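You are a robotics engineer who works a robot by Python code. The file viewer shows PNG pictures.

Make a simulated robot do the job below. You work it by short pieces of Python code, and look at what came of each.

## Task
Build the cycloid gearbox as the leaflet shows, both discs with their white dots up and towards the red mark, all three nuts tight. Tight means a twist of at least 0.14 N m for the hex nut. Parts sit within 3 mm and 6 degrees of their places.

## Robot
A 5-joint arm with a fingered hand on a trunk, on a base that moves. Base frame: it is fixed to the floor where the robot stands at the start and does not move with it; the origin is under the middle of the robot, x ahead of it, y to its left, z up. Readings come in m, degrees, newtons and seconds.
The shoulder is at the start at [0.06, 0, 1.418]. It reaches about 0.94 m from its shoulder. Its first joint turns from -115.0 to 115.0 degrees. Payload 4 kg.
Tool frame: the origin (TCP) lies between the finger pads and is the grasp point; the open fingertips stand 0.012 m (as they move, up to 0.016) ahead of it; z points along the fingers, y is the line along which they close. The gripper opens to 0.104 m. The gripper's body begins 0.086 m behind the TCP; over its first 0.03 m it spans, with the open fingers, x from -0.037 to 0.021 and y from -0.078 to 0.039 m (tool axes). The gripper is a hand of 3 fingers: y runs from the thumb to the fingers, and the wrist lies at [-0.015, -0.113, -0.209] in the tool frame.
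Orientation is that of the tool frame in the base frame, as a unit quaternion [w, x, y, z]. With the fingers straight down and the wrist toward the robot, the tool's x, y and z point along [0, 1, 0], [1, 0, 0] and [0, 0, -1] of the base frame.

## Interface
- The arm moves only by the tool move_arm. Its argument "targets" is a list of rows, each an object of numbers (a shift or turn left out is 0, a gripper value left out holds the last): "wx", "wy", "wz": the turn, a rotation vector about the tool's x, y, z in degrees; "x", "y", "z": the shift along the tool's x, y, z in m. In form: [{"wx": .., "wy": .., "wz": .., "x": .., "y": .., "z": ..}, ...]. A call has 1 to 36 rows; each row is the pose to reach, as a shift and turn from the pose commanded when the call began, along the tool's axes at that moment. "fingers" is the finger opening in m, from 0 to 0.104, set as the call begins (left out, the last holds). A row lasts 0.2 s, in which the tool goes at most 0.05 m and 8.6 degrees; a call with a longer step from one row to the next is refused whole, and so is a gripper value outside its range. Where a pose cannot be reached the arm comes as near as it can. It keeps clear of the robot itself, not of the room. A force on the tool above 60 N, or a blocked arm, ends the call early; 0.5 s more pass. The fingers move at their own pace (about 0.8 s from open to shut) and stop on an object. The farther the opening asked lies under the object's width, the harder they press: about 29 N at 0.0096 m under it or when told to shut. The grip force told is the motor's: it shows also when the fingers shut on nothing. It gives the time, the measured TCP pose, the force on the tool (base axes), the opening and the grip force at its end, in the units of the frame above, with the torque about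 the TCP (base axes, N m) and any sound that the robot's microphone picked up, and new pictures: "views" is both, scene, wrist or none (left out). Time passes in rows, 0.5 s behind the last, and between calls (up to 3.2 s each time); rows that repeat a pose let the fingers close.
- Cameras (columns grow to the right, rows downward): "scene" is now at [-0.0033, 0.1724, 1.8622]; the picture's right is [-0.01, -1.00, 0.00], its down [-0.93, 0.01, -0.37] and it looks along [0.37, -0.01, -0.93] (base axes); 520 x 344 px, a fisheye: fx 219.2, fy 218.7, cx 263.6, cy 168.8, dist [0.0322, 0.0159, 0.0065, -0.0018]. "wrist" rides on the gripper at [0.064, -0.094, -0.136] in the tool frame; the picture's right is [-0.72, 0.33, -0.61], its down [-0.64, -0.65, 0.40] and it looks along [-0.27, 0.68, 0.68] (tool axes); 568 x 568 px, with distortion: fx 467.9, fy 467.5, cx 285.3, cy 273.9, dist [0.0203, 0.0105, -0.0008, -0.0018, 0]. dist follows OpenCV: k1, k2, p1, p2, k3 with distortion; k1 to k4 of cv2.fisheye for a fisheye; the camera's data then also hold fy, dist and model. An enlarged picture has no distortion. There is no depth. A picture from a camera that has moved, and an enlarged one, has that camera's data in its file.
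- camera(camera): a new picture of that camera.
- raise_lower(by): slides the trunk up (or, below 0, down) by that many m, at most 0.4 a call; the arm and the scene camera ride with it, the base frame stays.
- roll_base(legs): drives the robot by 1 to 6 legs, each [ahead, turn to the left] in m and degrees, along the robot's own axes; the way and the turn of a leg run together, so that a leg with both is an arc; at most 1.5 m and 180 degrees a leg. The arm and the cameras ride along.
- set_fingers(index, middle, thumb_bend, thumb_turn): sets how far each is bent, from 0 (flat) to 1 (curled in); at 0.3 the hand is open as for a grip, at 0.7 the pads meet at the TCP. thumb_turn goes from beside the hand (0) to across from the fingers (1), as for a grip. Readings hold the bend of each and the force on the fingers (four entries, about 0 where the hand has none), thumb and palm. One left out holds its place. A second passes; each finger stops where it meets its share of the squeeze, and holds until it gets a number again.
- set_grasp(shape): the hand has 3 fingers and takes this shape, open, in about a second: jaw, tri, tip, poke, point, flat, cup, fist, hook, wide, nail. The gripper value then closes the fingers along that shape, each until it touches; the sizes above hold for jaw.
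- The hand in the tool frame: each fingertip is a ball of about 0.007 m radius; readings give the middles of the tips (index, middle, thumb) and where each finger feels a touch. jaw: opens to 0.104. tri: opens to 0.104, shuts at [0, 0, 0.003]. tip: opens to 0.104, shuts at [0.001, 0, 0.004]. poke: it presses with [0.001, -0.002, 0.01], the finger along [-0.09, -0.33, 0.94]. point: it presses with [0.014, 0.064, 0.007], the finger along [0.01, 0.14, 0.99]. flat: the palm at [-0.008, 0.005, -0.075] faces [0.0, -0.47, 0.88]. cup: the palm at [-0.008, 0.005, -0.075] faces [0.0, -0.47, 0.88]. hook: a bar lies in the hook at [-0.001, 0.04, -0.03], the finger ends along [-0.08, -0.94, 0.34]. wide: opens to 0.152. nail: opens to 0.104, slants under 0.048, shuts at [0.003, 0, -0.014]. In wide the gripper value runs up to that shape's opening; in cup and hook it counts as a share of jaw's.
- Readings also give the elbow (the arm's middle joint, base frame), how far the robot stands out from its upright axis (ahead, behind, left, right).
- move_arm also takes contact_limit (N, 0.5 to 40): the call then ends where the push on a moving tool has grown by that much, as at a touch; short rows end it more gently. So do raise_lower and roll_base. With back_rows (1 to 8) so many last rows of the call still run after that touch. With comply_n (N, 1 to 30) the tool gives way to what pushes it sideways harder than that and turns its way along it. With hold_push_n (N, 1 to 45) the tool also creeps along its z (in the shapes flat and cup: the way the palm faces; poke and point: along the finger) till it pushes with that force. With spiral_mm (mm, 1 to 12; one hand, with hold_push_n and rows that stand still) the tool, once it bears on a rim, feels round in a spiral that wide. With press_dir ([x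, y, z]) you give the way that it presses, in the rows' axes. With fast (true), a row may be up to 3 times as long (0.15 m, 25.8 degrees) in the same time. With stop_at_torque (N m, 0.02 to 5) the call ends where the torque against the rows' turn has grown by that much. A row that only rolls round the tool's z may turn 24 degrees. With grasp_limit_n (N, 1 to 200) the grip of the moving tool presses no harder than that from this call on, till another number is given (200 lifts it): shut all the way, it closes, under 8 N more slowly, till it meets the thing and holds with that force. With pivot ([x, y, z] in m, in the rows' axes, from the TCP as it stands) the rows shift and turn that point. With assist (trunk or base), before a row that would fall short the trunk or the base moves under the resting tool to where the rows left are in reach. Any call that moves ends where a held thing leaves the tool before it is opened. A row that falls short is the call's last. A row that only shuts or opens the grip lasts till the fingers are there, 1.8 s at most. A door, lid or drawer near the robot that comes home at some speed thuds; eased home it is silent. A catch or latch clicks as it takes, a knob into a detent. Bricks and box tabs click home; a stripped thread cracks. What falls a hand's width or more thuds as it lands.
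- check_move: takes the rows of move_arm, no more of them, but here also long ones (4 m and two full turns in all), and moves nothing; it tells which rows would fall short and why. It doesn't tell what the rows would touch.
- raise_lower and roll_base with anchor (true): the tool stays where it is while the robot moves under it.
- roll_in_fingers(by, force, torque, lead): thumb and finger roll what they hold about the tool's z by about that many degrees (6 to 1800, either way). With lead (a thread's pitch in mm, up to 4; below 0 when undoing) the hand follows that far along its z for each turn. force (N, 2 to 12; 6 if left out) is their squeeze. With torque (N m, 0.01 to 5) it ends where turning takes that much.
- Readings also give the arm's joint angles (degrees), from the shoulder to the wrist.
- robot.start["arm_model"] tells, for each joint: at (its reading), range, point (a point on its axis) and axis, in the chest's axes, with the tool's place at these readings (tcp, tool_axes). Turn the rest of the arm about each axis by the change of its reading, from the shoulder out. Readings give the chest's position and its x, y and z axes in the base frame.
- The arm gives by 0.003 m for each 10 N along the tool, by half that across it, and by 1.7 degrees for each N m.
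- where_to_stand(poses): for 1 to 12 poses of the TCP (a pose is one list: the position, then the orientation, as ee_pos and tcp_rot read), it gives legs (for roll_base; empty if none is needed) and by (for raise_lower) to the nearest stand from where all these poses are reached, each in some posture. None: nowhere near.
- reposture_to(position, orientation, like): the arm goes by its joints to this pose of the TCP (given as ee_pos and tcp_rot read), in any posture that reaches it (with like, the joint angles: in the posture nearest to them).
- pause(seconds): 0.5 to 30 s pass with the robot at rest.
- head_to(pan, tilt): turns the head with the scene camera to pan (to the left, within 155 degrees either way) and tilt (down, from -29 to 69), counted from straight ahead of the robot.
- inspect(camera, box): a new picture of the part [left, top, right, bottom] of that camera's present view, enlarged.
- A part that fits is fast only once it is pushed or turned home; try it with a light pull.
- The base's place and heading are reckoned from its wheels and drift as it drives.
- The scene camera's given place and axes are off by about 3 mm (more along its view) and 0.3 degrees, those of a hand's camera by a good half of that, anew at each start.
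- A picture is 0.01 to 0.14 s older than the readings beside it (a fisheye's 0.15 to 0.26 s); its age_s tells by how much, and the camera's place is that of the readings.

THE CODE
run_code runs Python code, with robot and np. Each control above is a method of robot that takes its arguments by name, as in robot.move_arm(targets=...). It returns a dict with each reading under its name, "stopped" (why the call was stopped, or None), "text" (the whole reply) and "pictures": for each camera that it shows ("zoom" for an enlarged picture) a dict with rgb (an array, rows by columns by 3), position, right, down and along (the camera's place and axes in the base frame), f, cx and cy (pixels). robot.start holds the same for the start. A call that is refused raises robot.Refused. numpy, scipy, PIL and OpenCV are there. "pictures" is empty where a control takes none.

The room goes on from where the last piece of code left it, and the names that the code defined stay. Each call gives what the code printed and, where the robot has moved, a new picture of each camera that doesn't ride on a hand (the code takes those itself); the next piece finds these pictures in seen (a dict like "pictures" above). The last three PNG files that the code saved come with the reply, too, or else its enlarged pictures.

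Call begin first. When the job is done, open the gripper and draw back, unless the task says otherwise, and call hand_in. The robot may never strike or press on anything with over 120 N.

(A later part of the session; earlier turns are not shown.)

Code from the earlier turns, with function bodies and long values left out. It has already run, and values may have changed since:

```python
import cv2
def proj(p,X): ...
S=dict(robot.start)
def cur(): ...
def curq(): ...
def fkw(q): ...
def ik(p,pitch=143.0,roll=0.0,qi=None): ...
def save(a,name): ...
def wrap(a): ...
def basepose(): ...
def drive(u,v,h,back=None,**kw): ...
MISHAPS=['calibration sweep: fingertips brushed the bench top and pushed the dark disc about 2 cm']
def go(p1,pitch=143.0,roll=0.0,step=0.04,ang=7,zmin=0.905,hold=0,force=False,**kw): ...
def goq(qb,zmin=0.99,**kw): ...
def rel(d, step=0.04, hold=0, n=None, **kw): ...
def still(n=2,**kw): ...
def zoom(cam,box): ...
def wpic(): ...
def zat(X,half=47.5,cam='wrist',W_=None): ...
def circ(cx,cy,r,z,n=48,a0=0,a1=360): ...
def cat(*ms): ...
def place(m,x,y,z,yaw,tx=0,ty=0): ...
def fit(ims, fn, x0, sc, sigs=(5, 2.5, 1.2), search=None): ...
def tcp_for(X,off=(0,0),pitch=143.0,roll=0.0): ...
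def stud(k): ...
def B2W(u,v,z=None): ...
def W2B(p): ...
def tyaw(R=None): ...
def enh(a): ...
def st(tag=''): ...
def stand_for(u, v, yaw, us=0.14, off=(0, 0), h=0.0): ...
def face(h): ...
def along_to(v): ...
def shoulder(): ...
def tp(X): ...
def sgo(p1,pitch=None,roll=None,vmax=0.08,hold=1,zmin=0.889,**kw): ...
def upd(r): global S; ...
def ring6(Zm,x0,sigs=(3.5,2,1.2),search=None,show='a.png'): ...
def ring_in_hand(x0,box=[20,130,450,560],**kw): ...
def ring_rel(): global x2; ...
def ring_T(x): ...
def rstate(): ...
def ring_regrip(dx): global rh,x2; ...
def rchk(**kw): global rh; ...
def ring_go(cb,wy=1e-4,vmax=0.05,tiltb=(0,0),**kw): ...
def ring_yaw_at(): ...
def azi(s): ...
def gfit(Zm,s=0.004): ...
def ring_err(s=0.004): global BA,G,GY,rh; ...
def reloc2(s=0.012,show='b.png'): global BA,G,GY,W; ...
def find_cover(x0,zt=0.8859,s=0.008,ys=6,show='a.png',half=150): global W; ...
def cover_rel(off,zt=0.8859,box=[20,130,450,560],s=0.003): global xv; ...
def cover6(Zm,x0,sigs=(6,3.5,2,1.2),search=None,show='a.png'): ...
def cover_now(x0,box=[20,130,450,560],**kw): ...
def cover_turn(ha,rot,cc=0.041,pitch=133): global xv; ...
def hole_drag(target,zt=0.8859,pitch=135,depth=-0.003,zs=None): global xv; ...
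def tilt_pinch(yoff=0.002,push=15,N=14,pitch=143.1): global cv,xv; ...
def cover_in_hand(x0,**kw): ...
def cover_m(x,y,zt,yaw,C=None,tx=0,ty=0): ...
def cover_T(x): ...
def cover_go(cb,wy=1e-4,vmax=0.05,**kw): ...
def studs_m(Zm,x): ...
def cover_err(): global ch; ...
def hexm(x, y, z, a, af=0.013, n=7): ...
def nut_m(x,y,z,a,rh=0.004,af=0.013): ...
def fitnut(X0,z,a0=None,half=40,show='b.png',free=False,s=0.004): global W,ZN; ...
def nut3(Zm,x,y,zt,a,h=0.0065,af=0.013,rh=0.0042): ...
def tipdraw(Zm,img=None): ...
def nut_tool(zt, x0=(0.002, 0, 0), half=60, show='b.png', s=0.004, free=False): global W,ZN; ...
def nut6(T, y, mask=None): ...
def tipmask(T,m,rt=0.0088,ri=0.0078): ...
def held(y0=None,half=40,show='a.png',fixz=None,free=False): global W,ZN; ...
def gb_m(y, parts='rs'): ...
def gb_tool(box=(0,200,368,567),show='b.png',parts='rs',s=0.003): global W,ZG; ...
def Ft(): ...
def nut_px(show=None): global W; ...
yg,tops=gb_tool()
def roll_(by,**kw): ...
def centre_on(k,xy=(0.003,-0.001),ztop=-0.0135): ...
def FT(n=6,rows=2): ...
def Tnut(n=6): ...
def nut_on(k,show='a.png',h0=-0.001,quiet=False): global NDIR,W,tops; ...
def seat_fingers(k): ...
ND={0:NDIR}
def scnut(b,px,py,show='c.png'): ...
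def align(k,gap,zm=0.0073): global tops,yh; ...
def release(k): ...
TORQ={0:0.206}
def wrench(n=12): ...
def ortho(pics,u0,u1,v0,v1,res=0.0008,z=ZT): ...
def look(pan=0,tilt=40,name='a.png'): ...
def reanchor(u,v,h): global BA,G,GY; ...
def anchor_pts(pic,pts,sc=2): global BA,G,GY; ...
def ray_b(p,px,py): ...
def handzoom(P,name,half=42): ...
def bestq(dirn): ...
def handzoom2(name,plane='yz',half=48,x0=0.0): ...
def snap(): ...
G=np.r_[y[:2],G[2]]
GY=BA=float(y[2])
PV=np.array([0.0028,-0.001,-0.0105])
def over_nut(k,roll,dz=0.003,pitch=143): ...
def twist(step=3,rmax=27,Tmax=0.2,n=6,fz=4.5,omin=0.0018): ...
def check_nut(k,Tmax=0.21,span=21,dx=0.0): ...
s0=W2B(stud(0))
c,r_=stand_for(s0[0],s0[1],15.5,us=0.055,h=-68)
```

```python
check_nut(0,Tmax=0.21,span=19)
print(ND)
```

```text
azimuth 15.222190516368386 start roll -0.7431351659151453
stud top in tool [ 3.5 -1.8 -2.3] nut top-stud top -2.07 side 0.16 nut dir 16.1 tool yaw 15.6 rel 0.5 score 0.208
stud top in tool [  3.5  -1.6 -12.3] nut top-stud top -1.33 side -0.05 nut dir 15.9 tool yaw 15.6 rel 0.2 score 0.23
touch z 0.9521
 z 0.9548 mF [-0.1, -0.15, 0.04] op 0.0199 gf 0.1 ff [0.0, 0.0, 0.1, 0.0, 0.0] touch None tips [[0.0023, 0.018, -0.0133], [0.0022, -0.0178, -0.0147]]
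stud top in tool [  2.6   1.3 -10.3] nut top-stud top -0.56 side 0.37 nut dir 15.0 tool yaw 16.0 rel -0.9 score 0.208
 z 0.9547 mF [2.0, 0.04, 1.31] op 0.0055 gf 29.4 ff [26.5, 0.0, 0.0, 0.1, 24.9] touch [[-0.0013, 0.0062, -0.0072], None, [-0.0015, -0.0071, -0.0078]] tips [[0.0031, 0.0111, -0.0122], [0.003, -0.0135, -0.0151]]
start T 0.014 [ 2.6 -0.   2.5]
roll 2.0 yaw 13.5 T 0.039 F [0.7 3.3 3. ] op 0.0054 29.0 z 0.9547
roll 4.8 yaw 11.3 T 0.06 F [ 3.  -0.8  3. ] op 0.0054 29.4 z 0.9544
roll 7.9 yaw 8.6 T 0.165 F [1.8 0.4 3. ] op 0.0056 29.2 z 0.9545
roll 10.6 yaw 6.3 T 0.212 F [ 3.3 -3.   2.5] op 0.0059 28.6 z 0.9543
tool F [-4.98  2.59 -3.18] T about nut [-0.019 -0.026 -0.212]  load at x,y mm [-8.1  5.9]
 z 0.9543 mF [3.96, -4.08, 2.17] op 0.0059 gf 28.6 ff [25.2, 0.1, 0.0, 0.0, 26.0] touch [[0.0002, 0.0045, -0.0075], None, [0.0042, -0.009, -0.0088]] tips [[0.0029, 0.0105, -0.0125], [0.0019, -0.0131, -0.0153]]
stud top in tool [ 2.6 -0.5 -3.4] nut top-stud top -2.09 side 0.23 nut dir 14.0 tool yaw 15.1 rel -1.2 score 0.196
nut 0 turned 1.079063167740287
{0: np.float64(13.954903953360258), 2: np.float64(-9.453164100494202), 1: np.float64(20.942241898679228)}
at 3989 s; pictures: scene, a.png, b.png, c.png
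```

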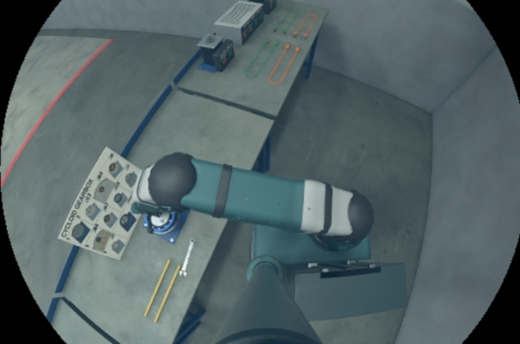

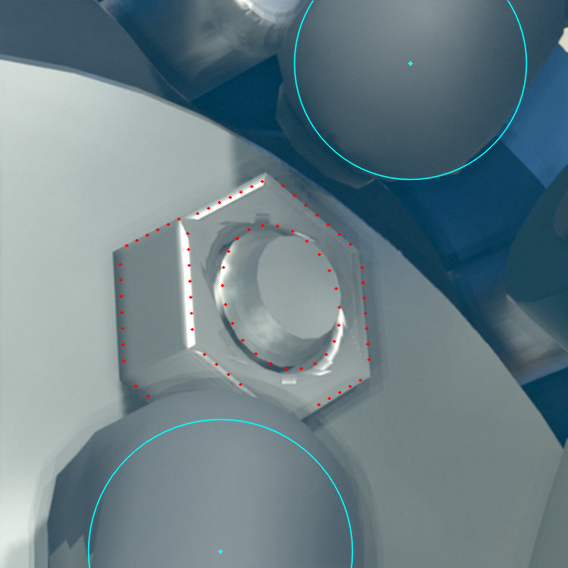

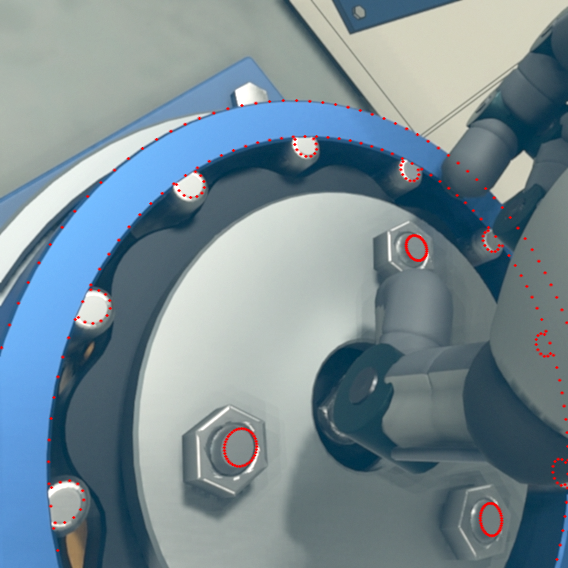

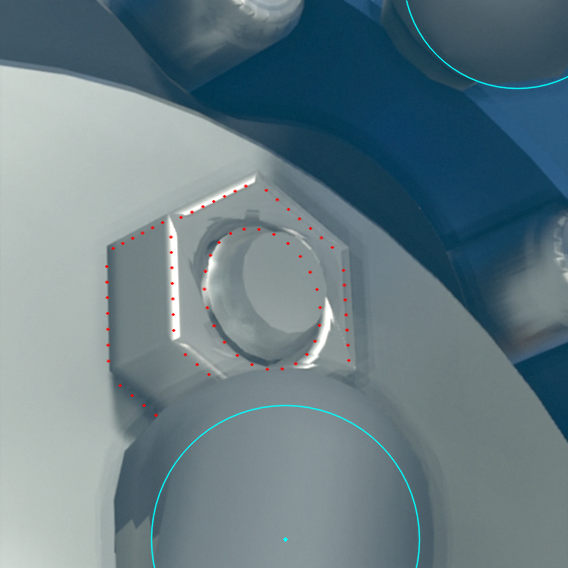

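```python
sgo(B2W(0.585,-0.17,1.04),152)
W=wpic();Zm=zat(G+[0,0,0.02],170)
xr,sc=ring6(Zm,[G[0],G[1],GY-0.3,G[2],0,0],search=[np.arange(-0.003,0.0031,0.001)]*2,show=None);print('ring',W2B(xr[:2]),xr[2]-GY,xr[3],xr[4:],sc)
xc,sc=fit(Zm,lambda x:place(cat(*[circ(0,0,r_,z_,n_) for r_,z_,n_ in ((0.04735,0,100),(0.048,-0.00065,100),(0.01365,0,48),(0.013,-0.00065,48))]),x[0],x[1],x[2],0,x[3],x[4]),[xr[0],xr[1],xr[3]+0.0295,xr[4],xr[5]],[5e-4,5e-4,5e-4,0.7,0.7],sigs=(4,2,1.2))
print('cover',W2B(xc[:2]),xc[2]-xr[3],xc[3:]-xr[4:],sc)
top=enh(ortho([Zm],0.6476-0.095,0.6476+0.095,-0.1383-0.095,-0.1383+0.095,res=0.0003,z=G[2]+0.024))
lf=zoom('wrist',[400,70,540,210]);a_=cv2.resize(enh(lf['rgb']),(top.shape[1],top.shape[0]))
save(np.hstack([top,a_]),'a.png')
pt,_=fkw(np.array([curq()[0],10,140,-7,0.]));go(pt,zmin=0.99)
goq([-10,10,140,-7,0])
upd(robot.set_grasp(shape='jaw'));still(5,fingers=0.1,grasp_limit_n=200);st()
SC=look(70,66,name='c.png')
x_,y_=proj(SC,B2W(0.65,-0.1,0.9))[0];b=zoom('scene',[x_-75,y_-75,x_+75,y_+75]);save(cv2.resize(b['rgb'],None,fx=2,fy=2,interpolation=cv2.INTER_CUBIC),'b.png');print(MISHAPS)
```

```text
ring [ 0.646  -0.1384] -0.29085784994273567 0.928086940520887 [-0.0513  0.1738] 0.3385969345516507
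cover [ 0.645  -0.1381] 0.029570598782358903 [ 0.0837 -0.5988] 0.5132276752330256
 z 1.1929 mF [-0.04, -0.1, -0.28] op 0.0956 gf 0.0 ff [0.1, 0.0, 0.0, 0.0, 0.1] touch None tips [[0.0058, 0.055, 0.0045], [0.0011, -0.0587, 0.002]]
['calibration sweep: fingertips brushed the bench top and pushed the dark disc about 2 cm', 'orange disc slipped from the fingers several times while first lifted (fell about 5 mm back on the bench once)', 'orange disc slid out of the pinch in transit and fell ~4 cm, landing on the bench leaning on the ring', 'orange disc swung upright in the fingers during a carry and hung on the index finger (not dropped)', 'while being laid down, the orange disc slid off the fingers and flopped onto the near rail/bench', 'a planning bug pressed the fingers onto the orange disc twice (force stops at 65 N and 62 N)', 'cover slipped from a tilted hold; one edge fell about 2 cm onto the bench', 'cover slipped a second time from about 1.5 cm']
at 4002 s; pictures: scene, a.png, c.png, b.png
```

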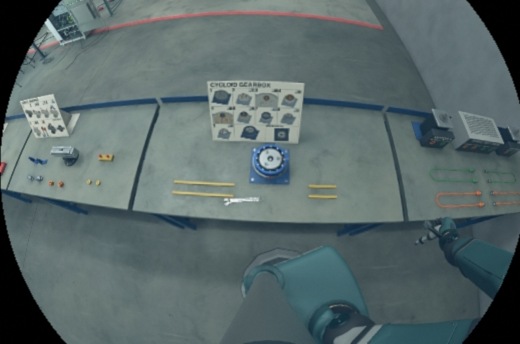

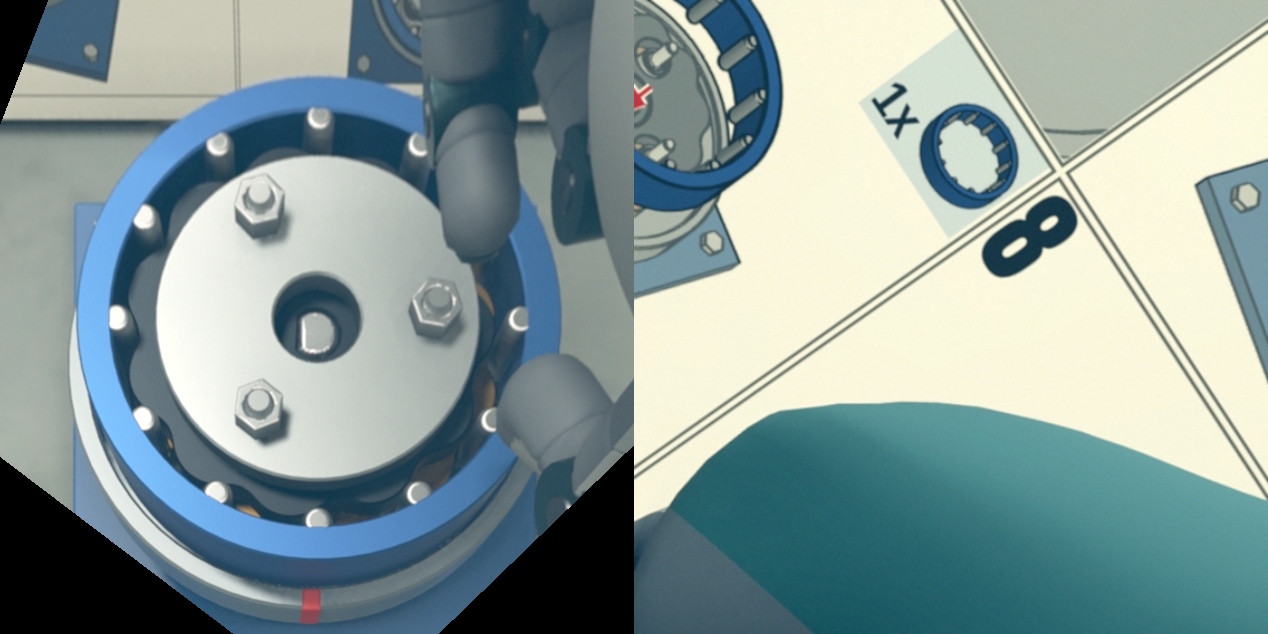

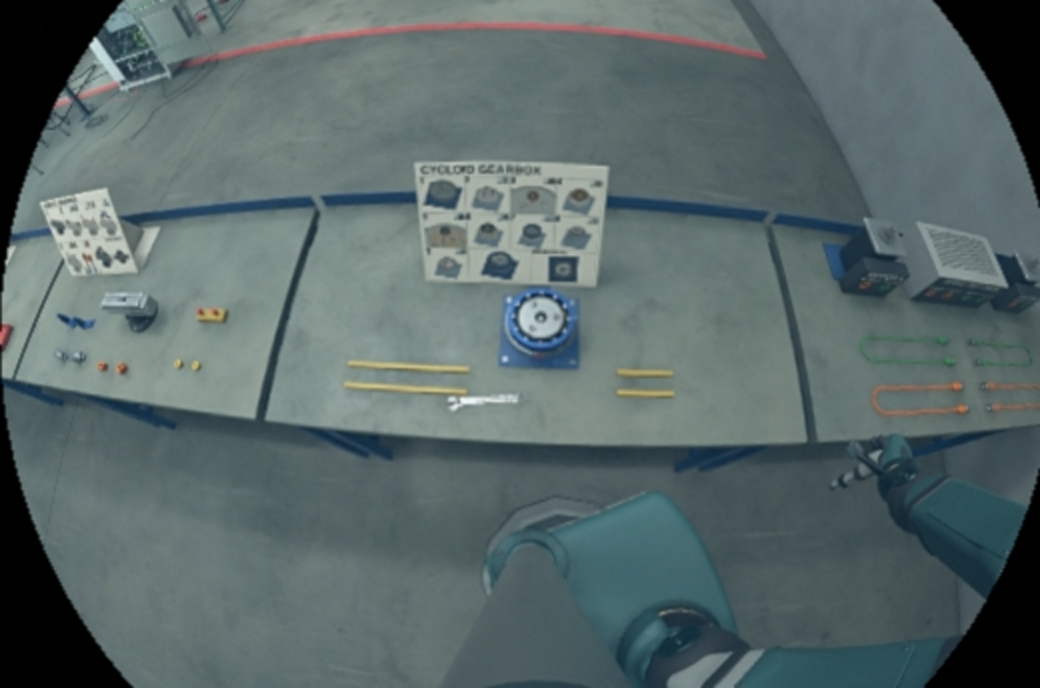

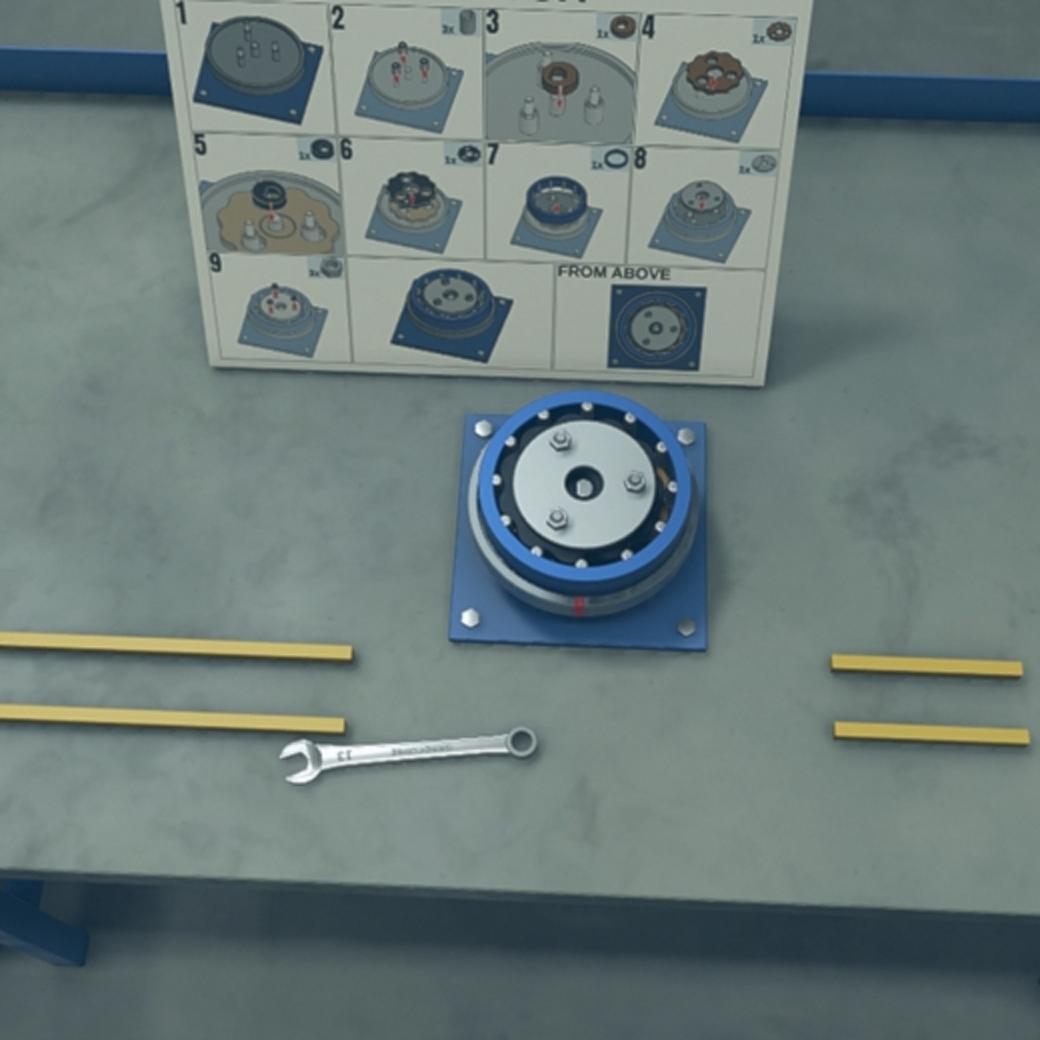

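Request:
hand_in()

```text
Handed in.
```

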